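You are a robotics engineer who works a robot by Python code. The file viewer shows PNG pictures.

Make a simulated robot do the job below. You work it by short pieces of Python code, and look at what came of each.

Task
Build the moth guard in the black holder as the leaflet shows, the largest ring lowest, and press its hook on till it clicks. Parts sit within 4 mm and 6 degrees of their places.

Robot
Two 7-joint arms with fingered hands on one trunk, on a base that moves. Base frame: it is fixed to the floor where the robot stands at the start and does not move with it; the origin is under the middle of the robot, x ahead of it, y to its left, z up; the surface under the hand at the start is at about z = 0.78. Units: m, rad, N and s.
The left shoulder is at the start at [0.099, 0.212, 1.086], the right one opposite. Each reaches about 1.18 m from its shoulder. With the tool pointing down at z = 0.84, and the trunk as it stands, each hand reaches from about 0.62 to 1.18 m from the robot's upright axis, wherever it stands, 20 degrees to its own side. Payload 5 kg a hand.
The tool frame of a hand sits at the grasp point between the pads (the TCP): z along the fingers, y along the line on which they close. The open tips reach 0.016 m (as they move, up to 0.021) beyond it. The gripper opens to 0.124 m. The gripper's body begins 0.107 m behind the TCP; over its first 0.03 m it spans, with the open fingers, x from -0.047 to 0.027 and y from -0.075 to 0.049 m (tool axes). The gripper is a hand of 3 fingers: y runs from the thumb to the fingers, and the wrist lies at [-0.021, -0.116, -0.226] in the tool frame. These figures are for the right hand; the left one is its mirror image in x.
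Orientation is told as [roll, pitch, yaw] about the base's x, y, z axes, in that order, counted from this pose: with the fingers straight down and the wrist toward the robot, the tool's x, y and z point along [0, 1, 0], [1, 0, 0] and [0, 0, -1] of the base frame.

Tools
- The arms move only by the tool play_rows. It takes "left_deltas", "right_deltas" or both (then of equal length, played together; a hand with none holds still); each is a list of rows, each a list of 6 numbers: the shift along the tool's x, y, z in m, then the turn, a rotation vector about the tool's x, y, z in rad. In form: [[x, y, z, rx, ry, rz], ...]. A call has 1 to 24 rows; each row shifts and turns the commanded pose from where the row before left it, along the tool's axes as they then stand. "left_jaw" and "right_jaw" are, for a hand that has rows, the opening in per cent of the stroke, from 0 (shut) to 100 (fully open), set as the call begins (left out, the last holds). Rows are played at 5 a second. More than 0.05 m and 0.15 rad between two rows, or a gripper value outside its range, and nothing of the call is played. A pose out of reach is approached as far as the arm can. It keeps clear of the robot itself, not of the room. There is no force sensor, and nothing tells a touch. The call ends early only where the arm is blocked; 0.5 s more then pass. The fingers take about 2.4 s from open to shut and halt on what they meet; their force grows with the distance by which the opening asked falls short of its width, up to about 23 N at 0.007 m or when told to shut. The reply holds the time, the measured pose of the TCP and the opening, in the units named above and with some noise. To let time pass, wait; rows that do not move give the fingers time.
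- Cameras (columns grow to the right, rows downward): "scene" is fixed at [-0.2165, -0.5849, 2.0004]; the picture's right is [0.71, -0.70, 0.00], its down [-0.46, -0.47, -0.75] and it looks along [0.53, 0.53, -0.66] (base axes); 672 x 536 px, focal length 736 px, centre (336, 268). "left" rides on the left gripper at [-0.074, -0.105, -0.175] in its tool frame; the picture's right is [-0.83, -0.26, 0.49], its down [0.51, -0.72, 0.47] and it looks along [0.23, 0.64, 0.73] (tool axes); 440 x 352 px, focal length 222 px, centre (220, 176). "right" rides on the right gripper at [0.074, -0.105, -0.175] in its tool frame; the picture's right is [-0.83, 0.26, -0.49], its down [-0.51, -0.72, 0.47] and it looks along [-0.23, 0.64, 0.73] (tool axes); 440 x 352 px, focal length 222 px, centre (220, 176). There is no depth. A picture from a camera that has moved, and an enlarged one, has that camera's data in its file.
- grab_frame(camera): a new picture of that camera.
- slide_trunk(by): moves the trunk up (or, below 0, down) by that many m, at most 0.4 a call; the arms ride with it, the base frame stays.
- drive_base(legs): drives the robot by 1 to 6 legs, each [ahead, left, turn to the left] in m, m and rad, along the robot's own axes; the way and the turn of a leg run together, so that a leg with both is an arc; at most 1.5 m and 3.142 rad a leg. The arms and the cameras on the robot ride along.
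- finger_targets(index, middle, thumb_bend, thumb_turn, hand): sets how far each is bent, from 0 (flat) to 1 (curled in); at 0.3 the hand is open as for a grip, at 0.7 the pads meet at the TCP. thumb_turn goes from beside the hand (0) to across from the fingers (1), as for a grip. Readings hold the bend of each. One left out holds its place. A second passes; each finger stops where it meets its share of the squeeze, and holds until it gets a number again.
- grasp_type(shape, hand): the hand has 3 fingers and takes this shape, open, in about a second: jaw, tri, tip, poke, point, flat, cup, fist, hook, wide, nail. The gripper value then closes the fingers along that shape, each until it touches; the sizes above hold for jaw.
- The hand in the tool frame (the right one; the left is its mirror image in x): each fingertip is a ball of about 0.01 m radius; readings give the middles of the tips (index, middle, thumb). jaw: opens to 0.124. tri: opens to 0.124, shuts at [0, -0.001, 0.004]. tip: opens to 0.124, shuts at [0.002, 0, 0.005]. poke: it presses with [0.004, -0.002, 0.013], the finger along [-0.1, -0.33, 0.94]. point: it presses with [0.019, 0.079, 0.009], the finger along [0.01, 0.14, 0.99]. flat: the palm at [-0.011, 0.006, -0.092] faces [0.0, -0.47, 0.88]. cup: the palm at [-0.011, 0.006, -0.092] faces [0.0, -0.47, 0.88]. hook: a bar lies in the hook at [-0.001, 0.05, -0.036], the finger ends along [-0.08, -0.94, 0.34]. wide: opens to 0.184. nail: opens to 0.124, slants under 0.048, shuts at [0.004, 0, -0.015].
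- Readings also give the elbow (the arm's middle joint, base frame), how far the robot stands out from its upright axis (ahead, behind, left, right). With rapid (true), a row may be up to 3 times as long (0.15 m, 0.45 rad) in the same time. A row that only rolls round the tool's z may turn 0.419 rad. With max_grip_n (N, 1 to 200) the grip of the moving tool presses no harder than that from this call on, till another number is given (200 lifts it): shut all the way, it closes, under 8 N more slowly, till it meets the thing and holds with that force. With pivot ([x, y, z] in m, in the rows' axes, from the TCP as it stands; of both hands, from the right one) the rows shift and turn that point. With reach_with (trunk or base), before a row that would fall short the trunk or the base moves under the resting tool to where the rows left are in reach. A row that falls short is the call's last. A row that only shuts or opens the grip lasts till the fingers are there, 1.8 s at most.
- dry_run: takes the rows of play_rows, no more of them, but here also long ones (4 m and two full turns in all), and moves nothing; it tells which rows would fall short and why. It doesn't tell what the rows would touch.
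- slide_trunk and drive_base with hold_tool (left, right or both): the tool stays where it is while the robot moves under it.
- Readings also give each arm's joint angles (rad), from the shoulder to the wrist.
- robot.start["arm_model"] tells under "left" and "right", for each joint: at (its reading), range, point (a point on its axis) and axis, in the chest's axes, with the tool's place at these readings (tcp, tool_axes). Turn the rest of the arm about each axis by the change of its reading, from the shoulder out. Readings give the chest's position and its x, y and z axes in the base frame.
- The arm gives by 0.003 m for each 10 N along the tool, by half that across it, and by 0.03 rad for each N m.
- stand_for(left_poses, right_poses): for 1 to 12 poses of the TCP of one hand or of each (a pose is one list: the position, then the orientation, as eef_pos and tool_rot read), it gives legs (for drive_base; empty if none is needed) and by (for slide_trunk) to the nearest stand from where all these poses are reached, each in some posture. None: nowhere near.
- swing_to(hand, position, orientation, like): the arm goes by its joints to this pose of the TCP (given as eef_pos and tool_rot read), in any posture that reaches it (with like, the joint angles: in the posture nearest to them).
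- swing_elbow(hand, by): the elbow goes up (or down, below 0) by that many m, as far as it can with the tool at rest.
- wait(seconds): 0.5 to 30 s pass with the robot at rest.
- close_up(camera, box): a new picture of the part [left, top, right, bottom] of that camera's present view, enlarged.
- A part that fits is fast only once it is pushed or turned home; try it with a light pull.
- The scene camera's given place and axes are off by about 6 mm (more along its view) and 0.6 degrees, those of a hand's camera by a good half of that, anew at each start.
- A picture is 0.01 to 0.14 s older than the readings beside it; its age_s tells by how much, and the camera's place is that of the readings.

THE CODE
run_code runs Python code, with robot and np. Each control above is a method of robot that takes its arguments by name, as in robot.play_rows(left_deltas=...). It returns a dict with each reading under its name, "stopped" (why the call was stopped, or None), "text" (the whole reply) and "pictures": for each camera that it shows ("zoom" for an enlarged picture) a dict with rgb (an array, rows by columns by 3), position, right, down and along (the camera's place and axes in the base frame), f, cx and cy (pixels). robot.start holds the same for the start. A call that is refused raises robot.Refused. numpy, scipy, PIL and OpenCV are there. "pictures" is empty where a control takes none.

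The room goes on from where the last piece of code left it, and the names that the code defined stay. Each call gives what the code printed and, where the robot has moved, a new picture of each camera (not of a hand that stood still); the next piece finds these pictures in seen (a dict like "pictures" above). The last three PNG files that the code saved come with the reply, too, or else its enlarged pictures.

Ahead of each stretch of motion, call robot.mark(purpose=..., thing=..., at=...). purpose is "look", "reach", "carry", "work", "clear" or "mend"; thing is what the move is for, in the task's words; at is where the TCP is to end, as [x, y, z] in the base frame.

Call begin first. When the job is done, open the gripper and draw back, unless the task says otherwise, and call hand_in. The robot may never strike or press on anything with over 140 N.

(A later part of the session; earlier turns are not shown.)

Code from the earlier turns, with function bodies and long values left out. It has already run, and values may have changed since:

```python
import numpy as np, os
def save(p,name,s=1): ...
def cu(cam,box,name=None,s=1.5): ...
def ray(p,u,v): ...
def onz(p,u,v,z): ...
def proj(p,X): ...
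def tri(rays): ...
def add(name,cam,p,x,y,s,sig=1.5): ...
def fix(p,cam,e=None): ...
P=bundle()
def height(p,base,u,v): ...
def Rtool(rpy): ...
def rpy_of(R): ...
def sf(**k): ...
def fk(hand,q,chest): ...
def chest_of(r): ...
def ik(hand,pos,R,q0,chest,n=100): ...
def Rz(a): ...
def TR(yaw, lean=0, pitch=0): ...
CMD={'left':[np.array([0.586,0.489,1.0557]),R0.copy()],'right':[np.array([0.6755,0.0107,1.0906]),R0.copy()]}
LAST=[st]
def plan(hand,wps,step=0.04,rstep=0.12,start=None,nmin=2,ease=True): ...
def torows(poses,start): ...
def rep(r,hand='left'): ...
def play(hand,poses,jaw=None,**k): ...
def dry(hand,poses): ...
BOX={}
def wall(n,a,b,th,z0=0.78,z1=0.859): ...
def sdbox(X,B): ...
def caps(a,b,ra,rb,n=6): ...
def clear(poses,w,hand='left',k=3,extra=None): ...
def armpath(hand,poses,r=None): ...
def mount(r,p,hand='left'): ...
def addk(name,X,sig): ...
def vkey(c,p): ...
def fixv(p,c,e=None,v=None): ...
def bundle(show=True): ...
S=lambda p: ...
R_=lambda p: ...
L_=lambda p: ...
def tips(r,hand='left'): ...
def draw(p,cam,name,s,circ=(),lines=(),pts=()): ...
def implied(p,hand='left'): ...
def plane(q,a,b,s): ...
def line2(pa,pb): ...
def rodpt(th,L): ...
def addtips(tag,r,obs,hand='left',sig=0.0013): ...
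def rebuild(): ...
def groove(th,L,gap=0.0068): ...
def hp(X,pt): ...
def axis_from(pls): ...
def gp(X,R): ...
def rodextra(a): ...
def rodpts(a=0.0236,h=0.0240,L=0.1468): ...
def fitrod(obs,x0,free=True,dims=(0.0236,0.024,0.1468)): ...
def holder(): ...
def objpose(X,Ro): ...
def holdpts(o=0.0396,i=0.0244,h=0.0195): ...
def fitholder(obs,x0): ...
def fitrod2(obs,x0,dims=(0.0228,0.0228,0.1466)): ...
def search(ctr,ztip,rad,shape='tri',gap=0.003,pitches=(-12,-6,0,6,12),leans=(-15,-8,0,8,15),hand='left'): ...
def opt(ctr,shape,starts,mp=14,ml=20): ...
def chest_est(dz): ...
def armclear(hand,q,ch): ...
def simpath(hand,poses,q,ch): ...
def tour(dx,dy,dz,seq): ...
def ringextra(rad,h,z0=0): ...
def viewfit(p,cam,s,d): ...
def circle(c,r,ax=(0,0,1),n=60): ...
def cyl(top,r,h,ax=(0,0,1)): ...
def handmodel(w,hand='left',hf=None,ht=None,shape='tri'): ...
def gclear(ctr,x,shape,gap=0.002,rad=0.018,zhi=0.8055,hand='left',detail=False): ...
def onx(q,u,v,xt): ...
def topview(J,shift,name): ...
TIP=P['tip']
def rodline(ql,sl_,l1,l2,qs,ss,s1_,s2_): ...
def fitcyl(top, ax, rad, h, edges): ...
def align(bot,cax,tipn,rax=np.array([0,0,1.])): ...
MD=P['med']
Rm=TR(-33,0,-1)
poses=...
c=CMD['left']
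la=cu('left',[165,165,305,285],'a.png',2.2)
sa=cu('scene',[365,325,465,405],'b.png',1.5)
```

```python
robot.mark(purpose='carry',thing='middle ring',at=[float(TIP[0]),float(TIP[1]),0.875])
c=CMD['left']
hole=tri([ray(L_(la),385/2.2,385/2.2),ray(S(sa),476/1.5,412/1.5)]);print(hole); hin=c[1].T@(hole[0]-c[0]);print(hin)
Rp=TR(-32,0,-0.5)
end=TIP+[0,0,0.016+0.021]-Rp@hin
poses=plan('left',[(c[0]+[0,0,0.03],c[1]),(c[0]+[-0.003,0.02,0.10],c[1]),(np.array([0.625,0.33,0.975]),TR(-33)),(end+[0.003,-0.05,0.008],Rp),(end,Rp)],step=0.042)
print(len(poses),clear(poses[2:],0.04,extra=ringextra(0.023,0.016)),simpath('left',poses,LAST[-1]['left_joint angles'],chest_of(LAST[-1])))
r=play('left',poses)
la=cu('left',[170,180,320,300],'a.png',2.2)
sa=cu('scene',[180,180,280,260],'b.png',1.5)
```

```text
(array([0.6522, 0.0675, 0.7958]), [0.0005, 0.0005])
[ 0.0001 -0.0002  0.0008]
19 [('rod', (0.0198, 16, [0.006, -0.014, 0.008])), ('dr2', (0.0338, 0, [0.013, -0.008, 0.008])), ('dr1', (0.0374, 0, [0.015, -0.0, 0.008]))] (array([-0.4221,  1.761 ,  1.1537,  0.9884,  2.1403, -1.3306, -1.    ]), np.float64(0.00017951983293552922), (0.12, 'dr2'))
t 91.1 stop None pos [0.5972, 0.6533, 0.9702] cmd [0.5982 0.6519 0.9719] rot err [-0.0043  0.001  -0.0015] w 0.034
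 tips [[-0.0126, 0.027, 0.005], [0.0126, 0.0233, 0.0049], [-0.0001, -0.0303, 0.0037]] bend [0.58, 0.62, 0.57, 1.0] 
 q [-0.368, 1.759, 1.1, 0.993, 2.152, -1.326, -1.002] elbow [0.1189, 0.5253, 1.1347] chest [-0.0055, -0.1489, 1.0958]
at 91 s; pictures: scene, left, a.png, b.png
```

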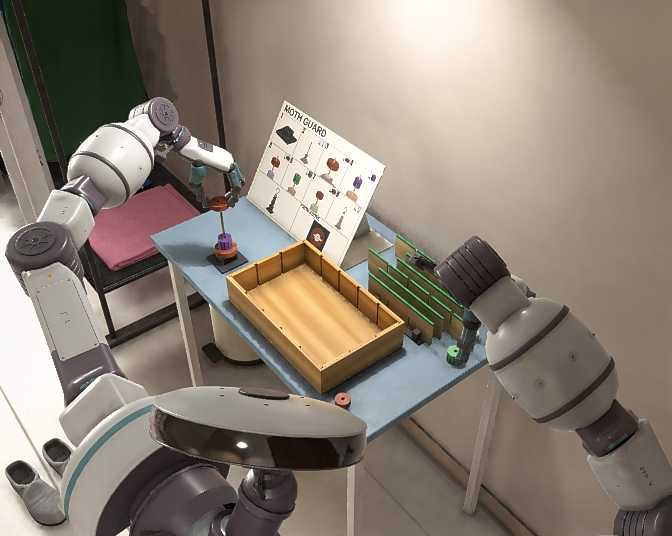

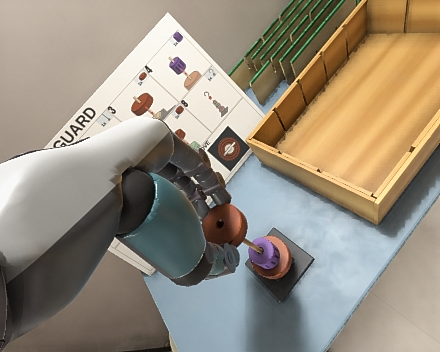

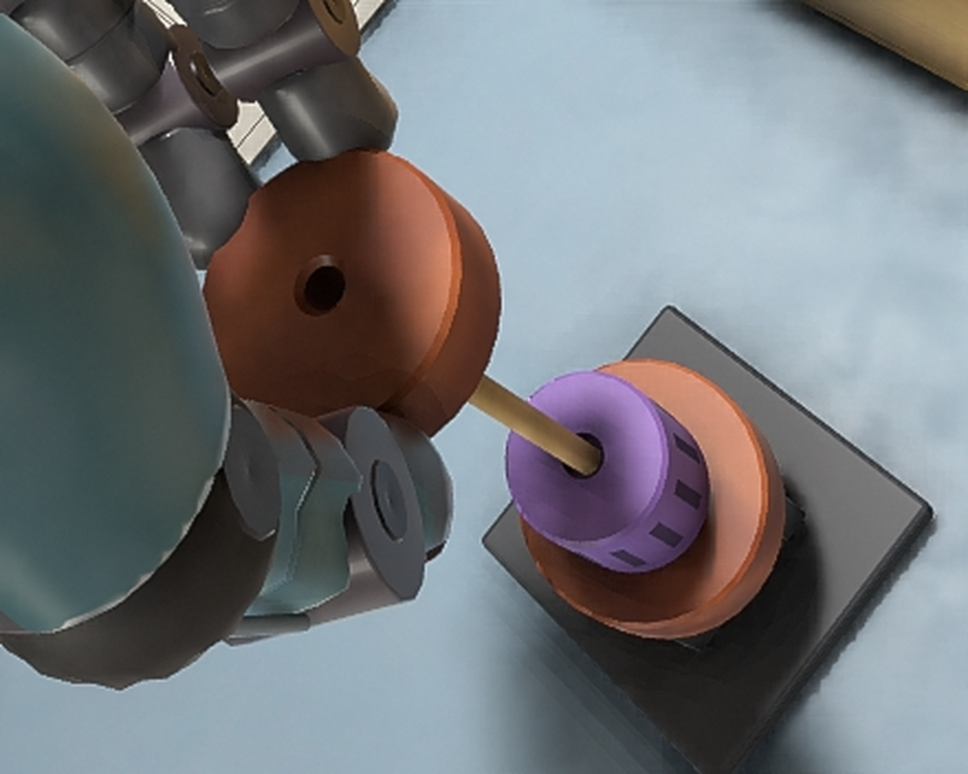

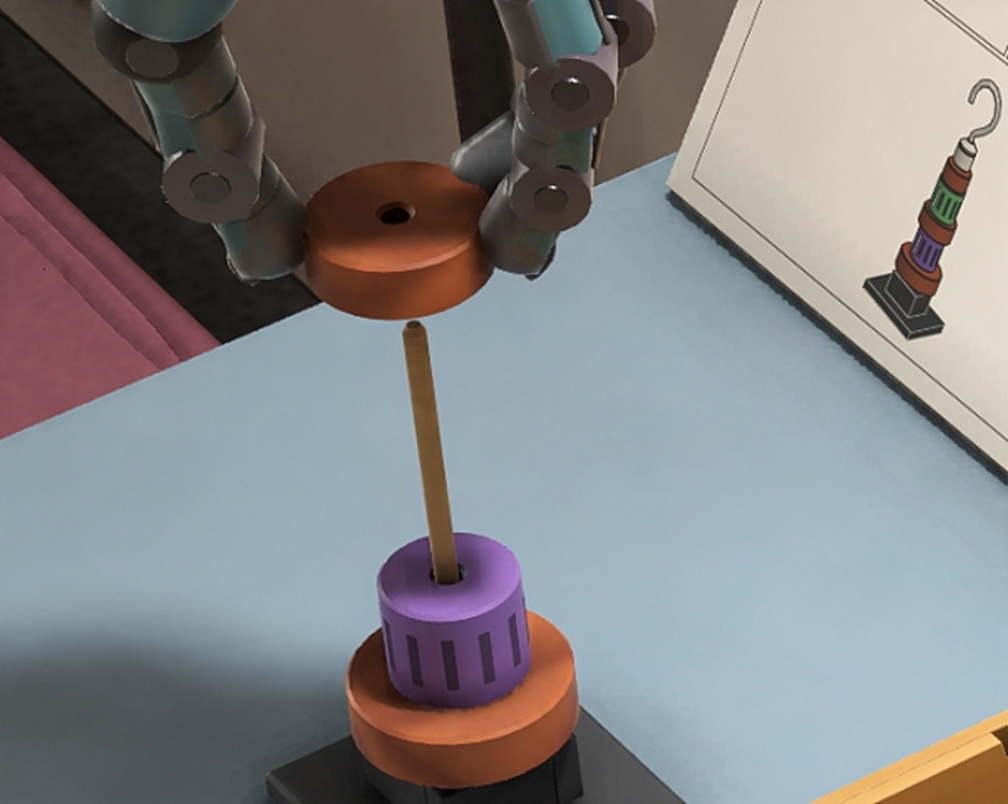

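```python
P['r2']=np.r_[TIP[:2],0.8571]
viewfit(la,'left',2.2,dict(r2=(582,455)))
tipn,rax=rodline(L_(la),2.2,(477,389),(583,456),S(sa),1.5,(414,324),(446,573));print('tip',tipn,rax,TIP)
hole,e=tri([ray(L_(la),320/2.2,285/2.2),ray(S(sa),395/1.5,212/1.5)]);print(hole,e)
top,cax,hh=fitcyl(hole,np.array([0.001,0.001,1.]),0.023,0.016,[(L_(la),2.2,'hole',np.array([320,285])),(S(sa),1.5,'hole',np.array([395,212])),
 (L_(la),2.2,'bot',np.array([(501,295),(490,360),(450,420),(492,245)])),(S(sa),1.5,'bot',np.array([(395,319),(340,310),(460,305)])),
 (L_(la),2.2,'top',np.array([(451,260),(428,340),(362,151),(207,282),(420,183)])),(S(sa),1.5,'top',np.array([(395,162),(390,267),(330,183)]))])
bot=top-cax*hh;print('bottom-tip',bot-tipn,'tilt',np.degrees(cax))
```

```text
view [-0.0008  0.001  -0.0003  0.0004  0.0003  0.0001] rms 0.4923859995590347
tip [0.598  0.6521 0.9346] [0.0034 0.0012 1.    ] [0.598  0.6521 0.9342]
[0.5965 0.6514 0.9693] [0.0001, 0.0001]
cyl [0.5968 0.6514 0.969  0.0244 0.0085 0.0163] rms 1.3843026521959612
bottom-tip [-0.0016 -0.0008  0.0181] tilt [ 1.3953  0.4879 57.2767]
at 91 s; pictures: none, as the robot has not moved
```

```python
p0,Rn=align(bot,(cax+[0,0,1])/2,tipn)
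r=play('left',[(p0-[0,0,d],Rn) for d in (0.004,0.010,0.015,0.019,0.024,0.029)])
la=cu('left',[170,180,320,300],'a.png',2.2)
sa=cu('scene',[180,180,280,260],'b.png',1.5)
```

```text
t 92.8 stop None pos [0.5985, 0.6534, 0.9402] cmd [0.5996 0.6526 0.943 ] rot err [-0.0052 -0.0011 -0.0007] w 0.0329
 tips [[-0.0126, 0.027, 0.005], [0.0126, 0.0233, 0.0049], [-0.0001, -0.0303, 0.0037]] bend [0.58, 0.61, 0.57, 1.0] 
 q [-0.403, 1.745, 1.08, 1.009, 2.182, -1.272, -1.031] elbow [0.1157, 0.526, 1.1274] chest [-0.0053, -0.1487, 1.0957]
at 93 s; pictures: scene, left, a.png, b.png
```

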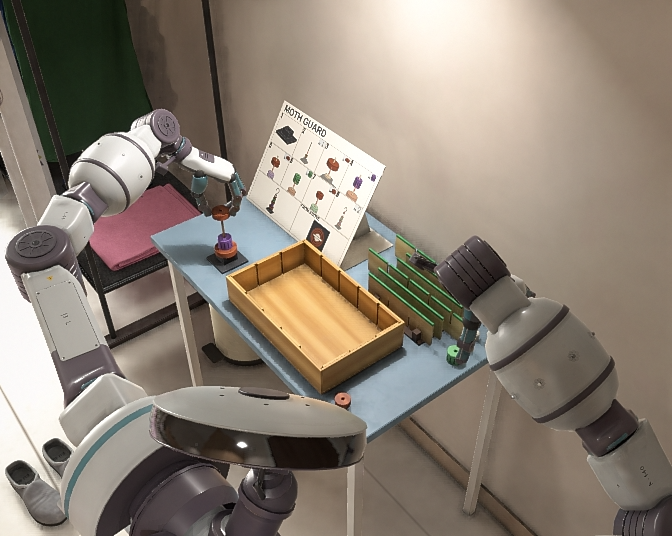

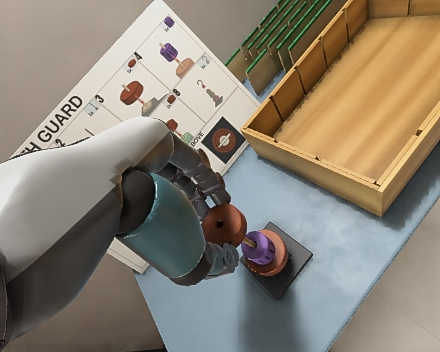

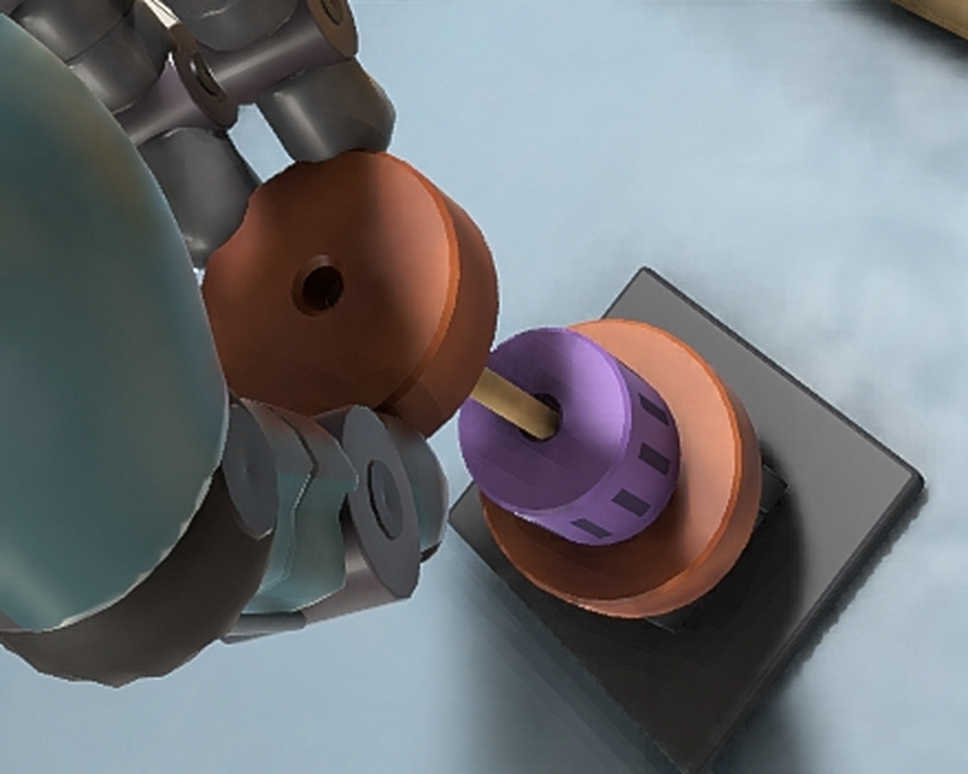

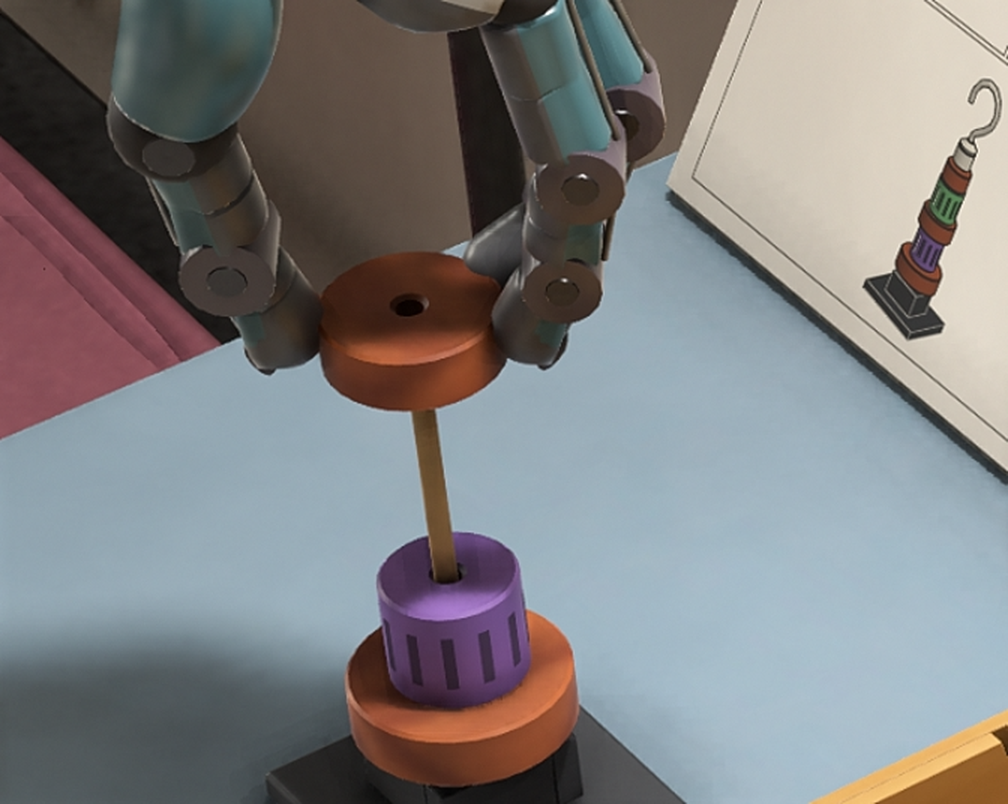

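```python
c=CMD['left']
r=play('left',plan('left',[(c[0]+[0,-0.0003,-0.0655],c[1])],step=0.016))
robot.mark(purpose='clear',thing='middle ring',at=[0.60,0.645,0.97])
c=CMD['left']
poses=[tuple(c),tuple(c)]+plan('left',[(c[0]+[0,0,0.05],TR(-33)),(c[0]+[0.001,-0.006,0.092],TR(-37))],step=0.03,ease=False)
r=play('left',poses,jaw=46)
sa=cu('scene',[180,200,280,280],'a.png',1.5)
_hm=handmodel
def handmodel(w,hand='left',hf=None,ht=None,shape='tri'):
    M=_hm(w,'left',hf,ht,shape)
    if shape=='tri':
        M[20:28,1]+=np.linspace(0.003,0.010,8);M[28:36,1]+=np.linspace(0.010,0.004,8);M[36:40,1]+=np.linspace(0.004,0,4)
    if hand=='right': M[:,0]*=-1
    return M
GN=P['green'];del BOX['green']
BOX['hook']=(np.array([0.829,0.029,0.82]),Rz(-62).T,np.array([0.025,0.004,0.04]))
opt(GN,'tri',(-65,-125),mp=8,ml=12)
for y,pt,ln in [(-65,0,0),(-68,0,0),(-66,0,5),(-68,0,8),(-125,0,0),(-125,3,0)]: print(y,pt,ln,gclear(GN,[y,pt,ln,0],'tri',gap=0.003,detail=True)[4][:3])
```

```text
t 94.5 stop None pos [0.6001, 0.652, 0.8761] cmd [0.5996 0.6523 0.8775] rot err [-0.0042 -0.0021  0.0003] w 0.0329
 tips [[-0.0126, 0.027, 0.005], [0.0126, 0.0233, 0.0049], [-0.0001, -0.0303, 0.0037]] bend [0.58, 0.61, 0.57, 1.0] 
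 q [-0.485, 1.731, 1.033, 1.031, 2.255, -1.168, -1.093] elbow [0.1166, 0.5284, 1.1138] chest [-0.0054, -0.1487, 1.0957]
t 97.4 stop None pos [0.5994, 0.6461, 0.969] cmd [0.6006 0.6463 0.9695] rot err [-0.001   0.001  -0.0018] w 0.0562
 tips [[-0.0131, 0.0383, 0.0049], [0.0132, 0.0384, 0.005], [0.0007, -0.04, 0.0041]] bend [0.51, 0.52, 0.52, 1.0] 
 q [-0.438, 1.785, 1.157, 0.955, 2.175, -1.375, -1.084] elbow [0.1351, 0.5244, 1.1373] chest [-0.0072, -0.1507, 1.0983]
tri [-69.6   1.4  12.1] [(11.2, 'd1'), (11.2, 'd3'), (11.2, 'table'), (29.6, 'd2'), (53.3, 'dr1')]
tri [-124.6    6.7   -0.1] [(8.4, 'd2'), (8.4, 'table'), (8.6, 'd3'), (26.5, 'd1'), (33.2, 'hook')]
-65 0 0 [(5.2, 'd1'), (8.3, 'd3'), (15.0, 'table')]
-68 0 0 [(3.1, 'd1'), (10.0, 'd3'), (15.0, 'table')]
-66 0 5 [(8.3, 'd1'), (9.3, 'd3'), (14.0, 'table')]
-68 0 8 [(9.1, 'd1'), (10.4, 'd3'), (13.3, 'table')]
-125 0 0 [(3.9, 'd2'), (5.2, 'd3'), (15.0, 'table')]
-125 3 0 [(5.8, 'd2'), (6.5, 'd3'), (12.0, 'table')]
at 97 s; pictures: scene, left, a.png
```

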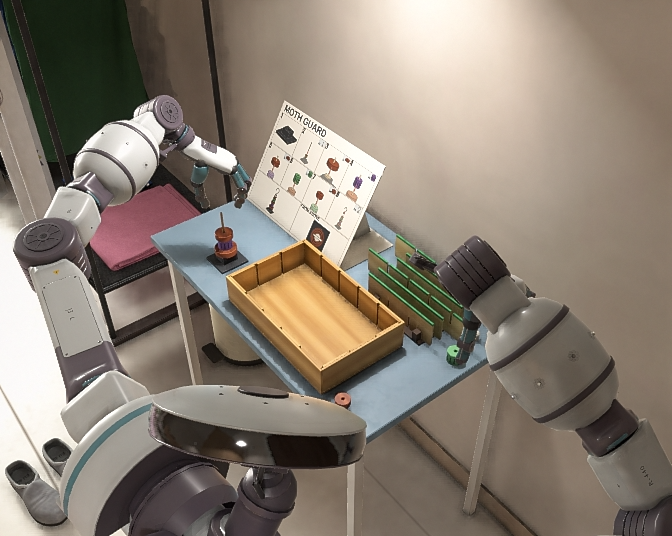

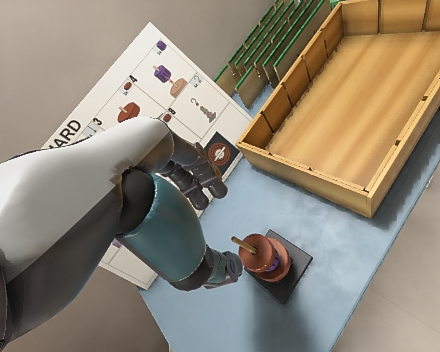

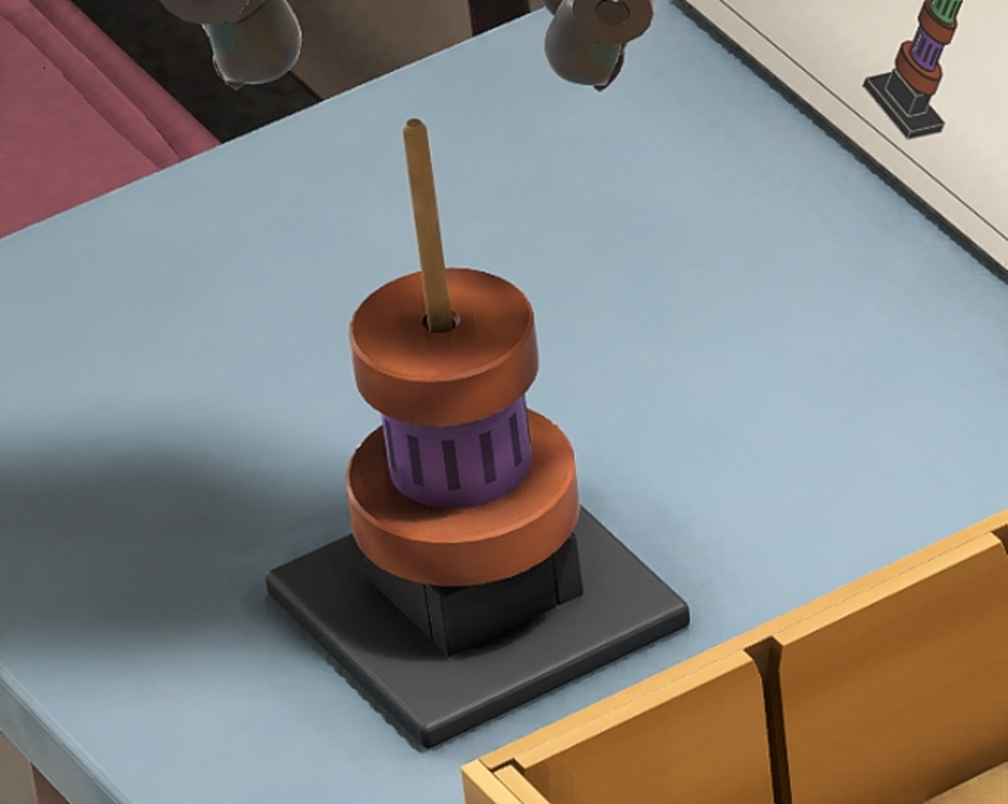

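```python
print('ring top',height(S(sa),TIP,441/1.5,321/1.5))
BOX['stack']=(np.r_[TIP[:2],0.83],np.eye(3),np.array([0.025,0.025,0.045]))
pg,Rg,hf,ht,cl=gclear(GN,[-66,-1,4,0],'tri',gap=0.004,zhi=0.8035,detail=True);print(pg,hf,ht,cl)
robot.mark(purpose='reach',thing='green cage',at=[float(x) for x in pg])
pre=pg+[0,0,0.035]
poses=plan('left',[(np.array([0.62,0.55,0.98]),TR(-40)),(np.array([0.71,0.17,0.94]),TR(-60,3)),(pg+[-0.003,0.008,0.09],Rg),(pre,Rg)],step=0.044)
allp=poses+plan('left',[(pg,Rg)],start=(pre,Rg),step=0.02)
print(len(poses),clear(allp,0.044),simpath('left',allp,LAST[-1]['left_joint angles'],chest_of(LAST[-1])));dry('left',allp)
r=play('left',poses,jaw=35,max_grip_n=9)
la=cu('left',[165,170,305,290],'a.png',2.2)
sa=cu('scene',[400,300,500,380],'b.png',1.5)
rc=cu('right',[60,100,170,190],'c.png',2.2)
print(proj(L_(la),GN)*2.2,proj(S(sa),GN)*1.5,proj(R_(rc),GN)*2.2)
```

```text
ring top (np.float64(0.8733474710572003), [0.0001, 0.0001])
[0.742  0.0215 0.807 ] 0.028382848160188733 0.03180484403179626 [(6.7, 'd1'), (9.3, 'd3'), (13.2, 'table'), (29.0, 'd2'), (50.6, 'dr1')]
19 [('d1', (0.0067, 22, [0.0, -0.051, -0.061])), ('d3', (0.0092, 22, [0.012, 0.032, 0.005])), ('table', (0.0118, 22, [-0.012, 0.032, 0.005]))] (array([-0.7188,  2.3256,  1.1283,  1.5915,  2.0575, -0.6811, -0.6514]), np.float64(0.00013741959227769768), (0.118, 'dr2'))
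every row is in reach
left fingertips at the last pose, as now bent (base frame): [[0.747, -0.017, 0.802], [0.771, -0.006, 0.803], [0.727, 0.059, 0.802]]
t 101.7 stop None pos [0.743, 0.0227, 0.8411] cmd [0.742  0.0215 0.842 ] rot err [-0.0051  0.0043 -0.0075] w 0.0441
 tips [[-0.0118, 0.0309, 0.0053], [0.0128, 0.0302, 0.0051], [-0.0004, -0.0324, 0.0041]] bend [0.56, 0.56, 0.55, 1.0] 
 q [-0.684, 2.318, 1.141, 1.599, 2.061, -0.714, -0.628] elbow [0.3498, 0.3901, 1.164] chest [-0.0076, -0.1498, 1.1016]
[477.6761 390.1916] [558.9168 511.1471] [503.3112 570.2276]
at 102 s; pictures: scene, left, a.png, b.png, c.png
```

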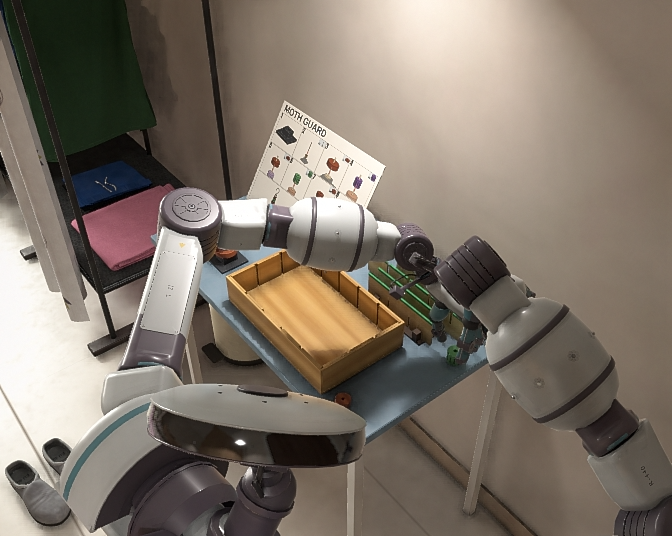

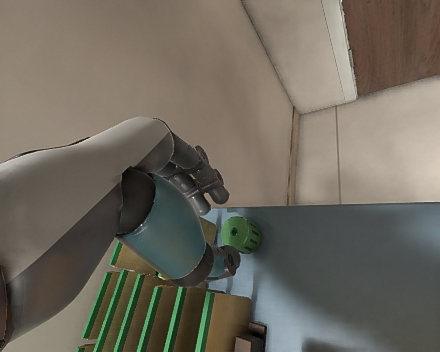

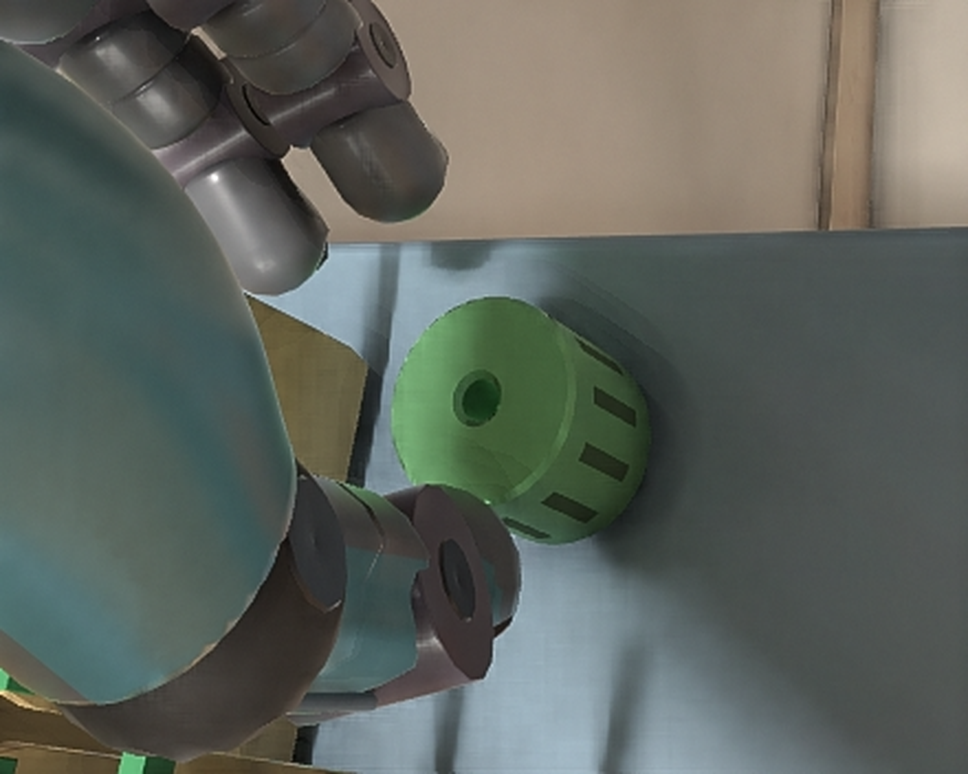

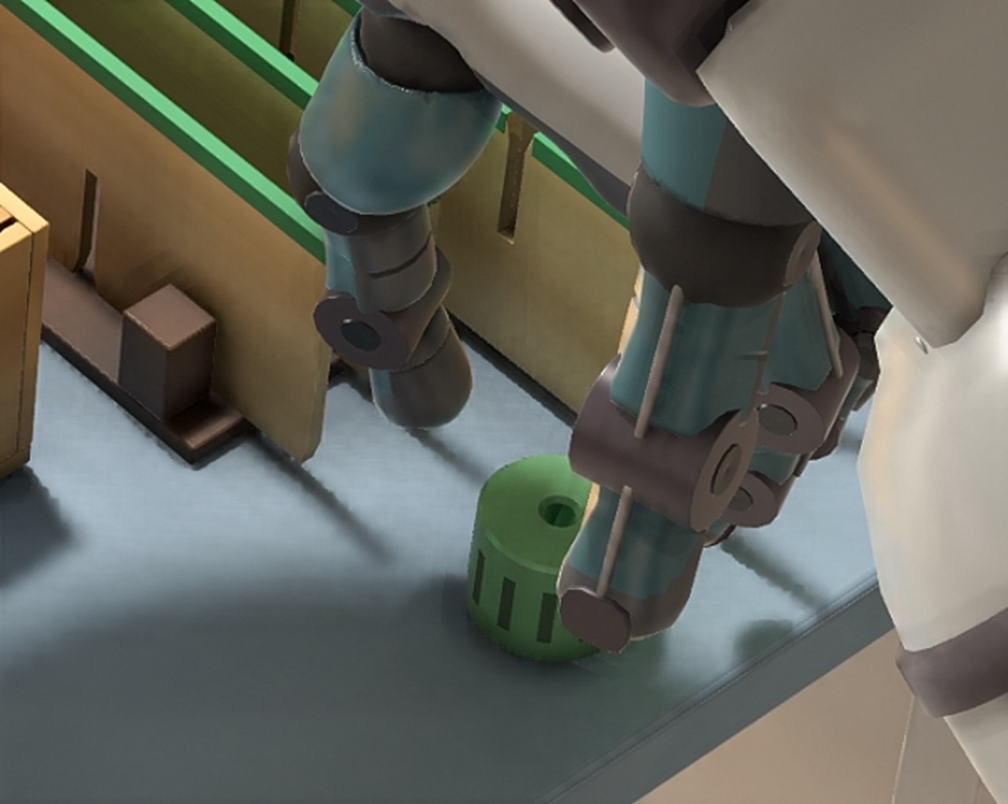

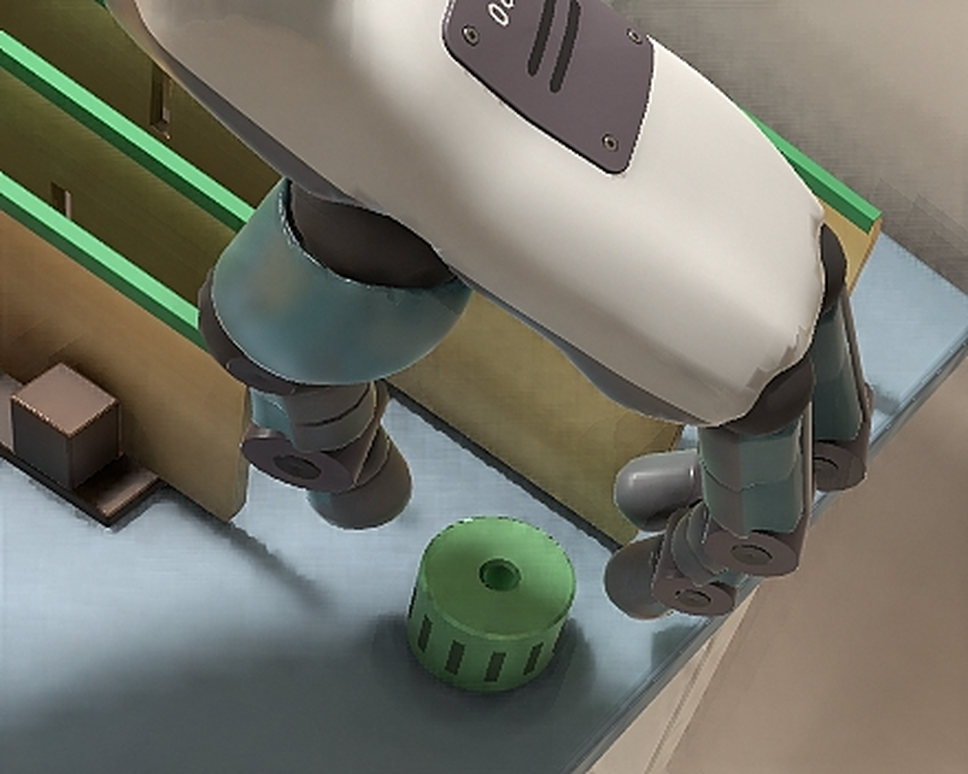

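```python
c=CMD['left']
r=play('left',plan('left',[(c[0]+[-0.0007,-0.0005,-0.035],c[1])],step=0.012))
c=CMD['left']
r=play('left',[tuple(c)],jaw=0,max_grip_n=9)
la=cu('left',[165,165,305,285],'a.png',2.2)
rc=cu('right',[65,115,165,195],'c.png',2.2)
```

```text
t 103.1 stop None pos [0.7409, 0.0217, 0.8075] cmd [0.7413 0.021  0.807 ] rot err [-0.0051  0.0043 -0.0075] w 0.0441
 tips [[-0.0118, 0.0309, 0.0053], [0.0128, 0.0302, 0.0051], [-0.0004, -0.0324, 0.0041]] bend [0.56, 0.56, 0.55, 1.0] 
 q [-0.726, 2.323, 1.127, 1.597, 2.047, -0.668, -0.641] elbow [0.3563, 0.3895, 1.1489] chest [-0.0073, -0.1498, 1.1015]
t 104.7 stop None pos [0.7409, 0.0218, 0.8078] cmd [0.7413 0.021  0.807 ] rot err [-0.0051  0.0043 -0.0075] w 0.0297
 tips [[-0.0126, 0.0245, 0.0053], [0.0124, 0.0214, 0.0046], [-0.0013, -0.0268, 0.0033]] bend [0.61, 0.62, 0.6, 1.0] 
 q [-0.724, 2.323, 1.127, 1.597, 2.047, -0.668, -0.641] elbow [0.3563, 0.3895, 1.1489] chest [-0.0074, -0.1499, 1.1015]
at 105 s; pictures: scene, left, a.png, c.png
```

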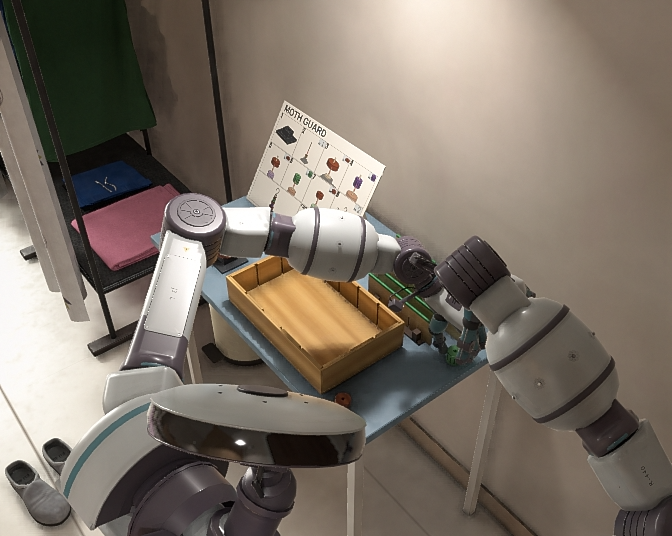

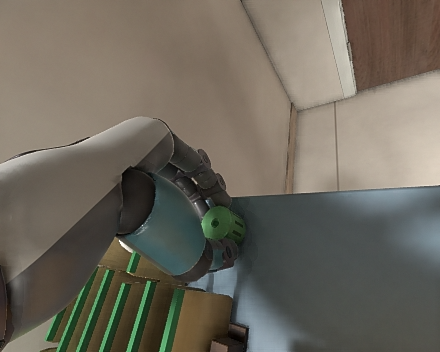

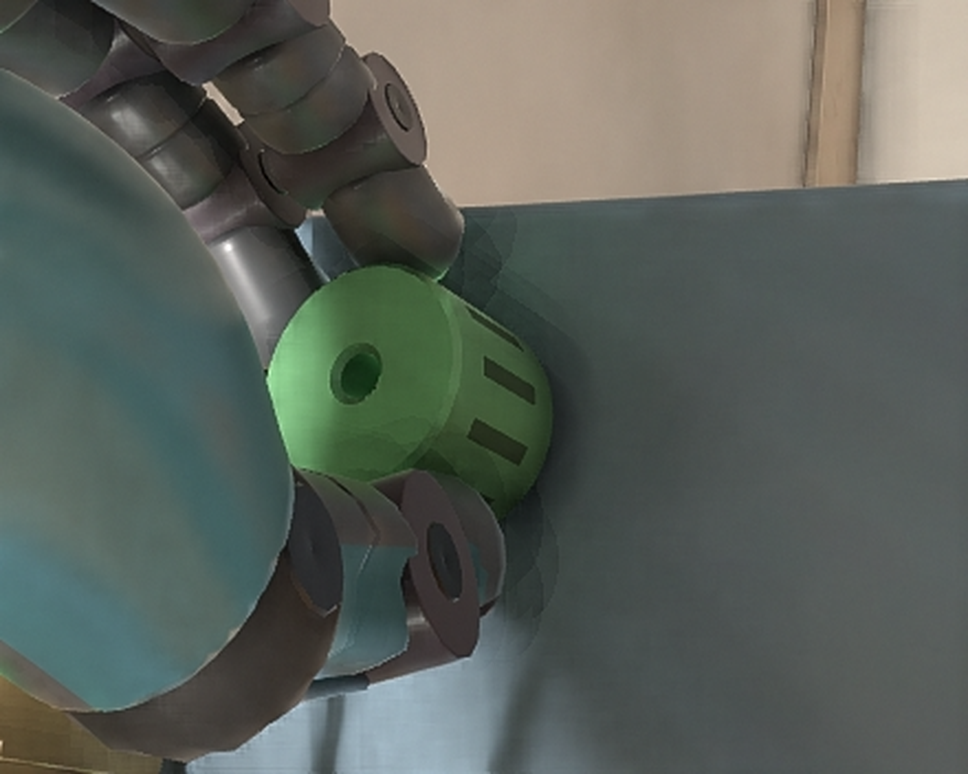

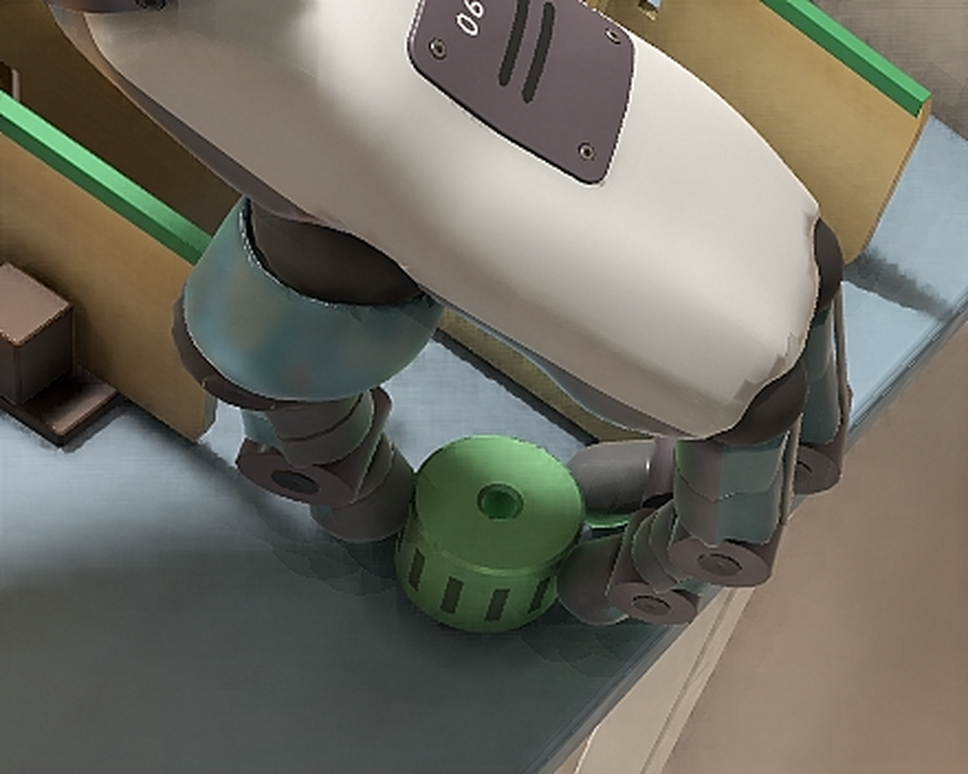

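```python
robot.mark(purpose='carry',thing='green cage',at=[float(TIP[0]),float(TIP[1]),0.90])
c=CMD['left']
hole=tri([ray(L_(la),355/2.2,373/2.2),ray(R_(rc),499/2.2,500/2.2)]);print(hole); hin=c[1].T@(hole[0]-c[0]);print(hin)
Rp=TR(-32,3,-1)
end=TIP+[0,0,0.030+0.017]-Rp@hin
poses=plan('left',[(c[0]+[-0.002,0,0.04],c[1]),(c[0]+[-0.012,0.012,0.11],TR(-64,4,-1)),(np.array([0.66,0.33,0.98]),TR(-46,3,-1)),(end+[0.006,-0.05,0.008],TR(-34,3,-1)),(end,Rp)],step=0.042)
print(len(poses),clear(poses[1:],0.03,extra=np.array([[0,0,0.012,0.021]])),simpath('left',poses,LAST[-1]['left_joint angles'],chest_of(LAST[-1])))
r=play('left',poses)
la=cu('left',[170,180,320,300],'a.png',2.2)
sa=cu('scene',[180,175,280,255],'b.png',1.5)
```

```text
(array([0.7417, 0.0223, 0.8103]), [0.001, 0.001])
[ 0.0012 -0.001  -0.0032]
21 [('rod', (0.01, 19, [0.0, 0.0, 0.012])), ('d3', (0.0121, 0, [0.012, 0.03, 0.0])), ('d1', (0.0154, 0, [0.0, -0.041, -0.018]))] (array([-0.3558,  1.7343,  1.1076,  1.0521,  2.1036, -1.2868, -0.9889]), np.float64(0.00019865999244308394), (0.131, 'dr2'))
t 109.4 stop None pos [0.596, 0.6518, 0.9781] cmd [0.5984 0.6506 0.9779] rot err [-0.0055 -0.0003 -0.0017] w 0.0287
 tips [[-0.0116, 0.0231, 0.0049], [0.0126, 0.0233, 0.005], [-0.0014, -0.0245, 0.0034]] bend [0.61, 0.62, 0.6, 1.0] 
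 q [-0.326, 1.728, 1.084, 1.056, 2.107, -1.288, -0.99] elbow [0.1094, 0.529, 1.1362] chest [-0.0069, -0.1505, 1.1001]
at 109 s; pictures: scene, left, a.png, b.png
```

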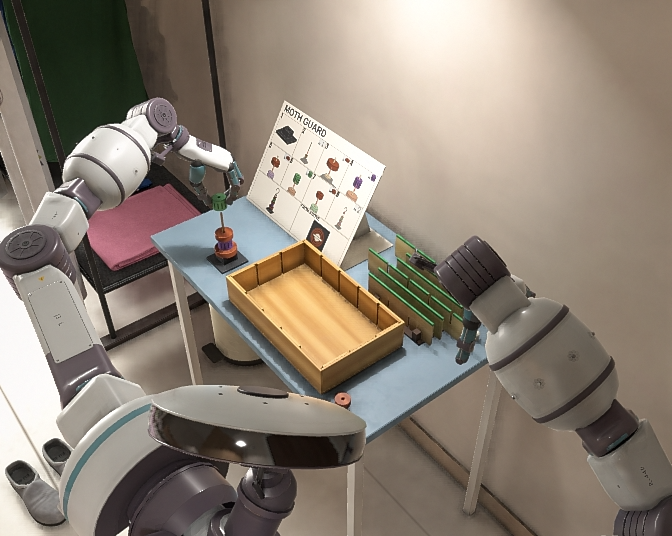

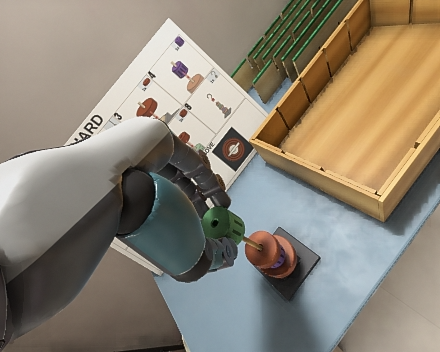

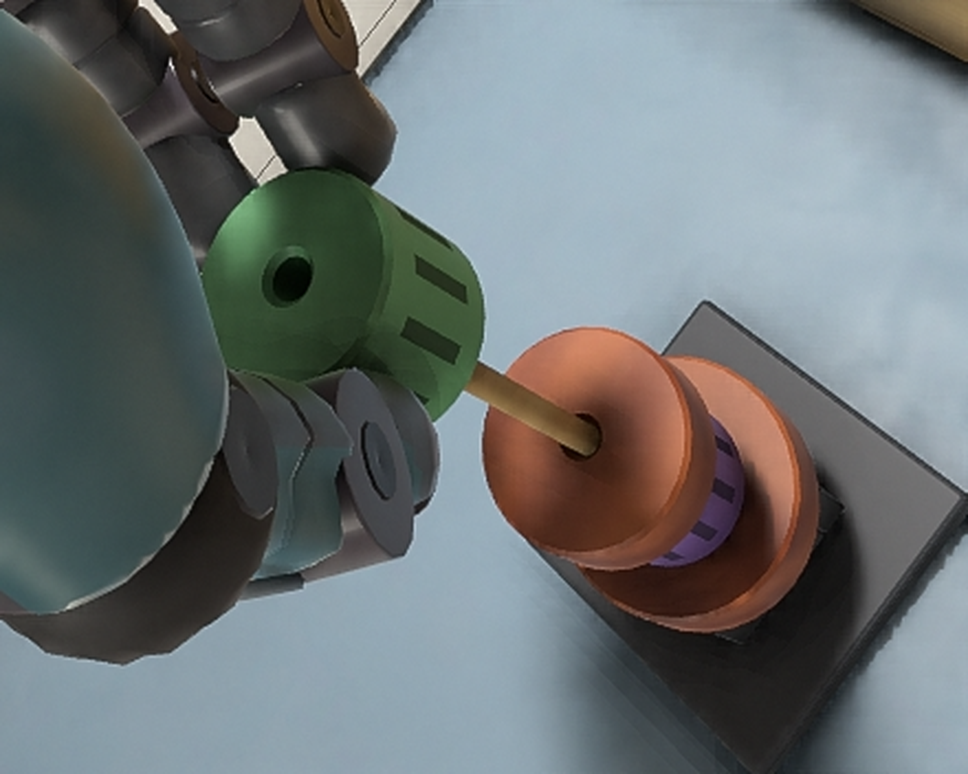

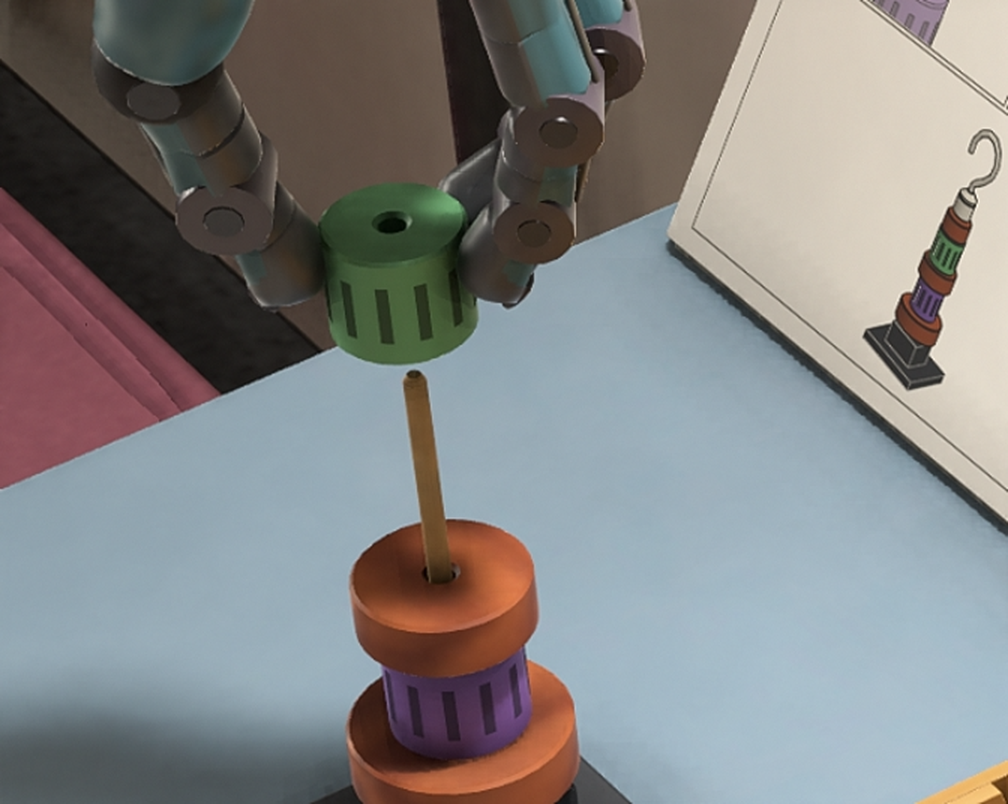

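```python
P['r3']=np.r_[TIP[:2],0.8733]
viewfit(la,'left',2.2,dict(r3=(580,437)))
tipn,rax=rodline(L_(la),2.2,(473,376),(580,437),S(sa),1.5,(414,374),(440,572));print('tip',tipn,rax,TIP)
hole,e=tri([ray(L_(la),288/2.2,276/2.2),ray(S(sa),392/1.5,222/1.5)]);print(hole,e)
top,cax,hh=fitcyl(hole,np.array([0.001,0.001,1.]),0.018,0.030,[(L_(la),2.2,'hole',np.array([288,276])),(S(sa),1.5,'hole',np.array([392,222])),
 (L_(la),2.2,'bot',np.array([(485,315),(475,367),(448,410),(472,268)])),(S(sa),1.5,'bot',np.array([(400,363),(355,356),(450,353),(477,318)])),
 (L_(la),2.2,'top',np.array([(384,250),(362,322),(322,168),(250,195)])),(S(sa),1.5,'top',np.array([(395,183),(390,262),(321,226)]))])
bot=top-cax*hh;print('bottom-tip',bot-tipn,'tilt',np.degrees(cax))
```

```text
view [-0.0004  0.0005 -0.0002  0.0002  0.0001  0.    ] rms 0.24168352282849198
tip [0.5977 0.6517 0.935 ] [-0.0038 -0.0056  1.    ] [0.598  0.6521 0.9342]
[0.5977 0.6521 0.9803] [0.0002, 0.0002]
cyl [ 0.5978  0.652   0.9804  0.0283 -0.003   0.0301] rms 1.5602762906686758
bottom-tip [-0.0007  0.0005  0.0153] tilt [ 1.6223 -0.1716 57.2725]
at 109 s; pictures: none, as the robot has not moved
```

```python
p0,Rn=align(bot,(0.7*cax+0.3*np.array([0,0,1])),(tipn+TIP)/2)
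r=play('left',[(p0-[0,0,d],Rn) for d in (0.003,0.008,0.012,0.016,0.020,0.025,0.030)])
la=cu('left',[170,180,320,300],'a.png',2.2)
sa=cu('scene',[180,175,280,255],'b.png',1.5)
```

```text
t 111.3 stop None pos [0.5974, 0.6514, 0.9472] cmd [0.5988 0.6504 0.948 ] rot err [-0.0016  0.0029 -0.0017] w 0.0291
 tips [[-0.0116, 0.0231, 0.0049], [0.0126, 0.0233, 0.005], [0.0001, -0.0253, 0.0033]] bend [0.61, 0.62, 0.6, 1.0] 
 q [-0.356, 1.703, 1.063, 1.087, 2.131, -1.22, -1.018] elbow [0.0989, 0.5304, 1.1258] chest [-0.0066, -0.1506, 1.1001]
at 111 s; pictures: scene, left, a.png, b.png
```

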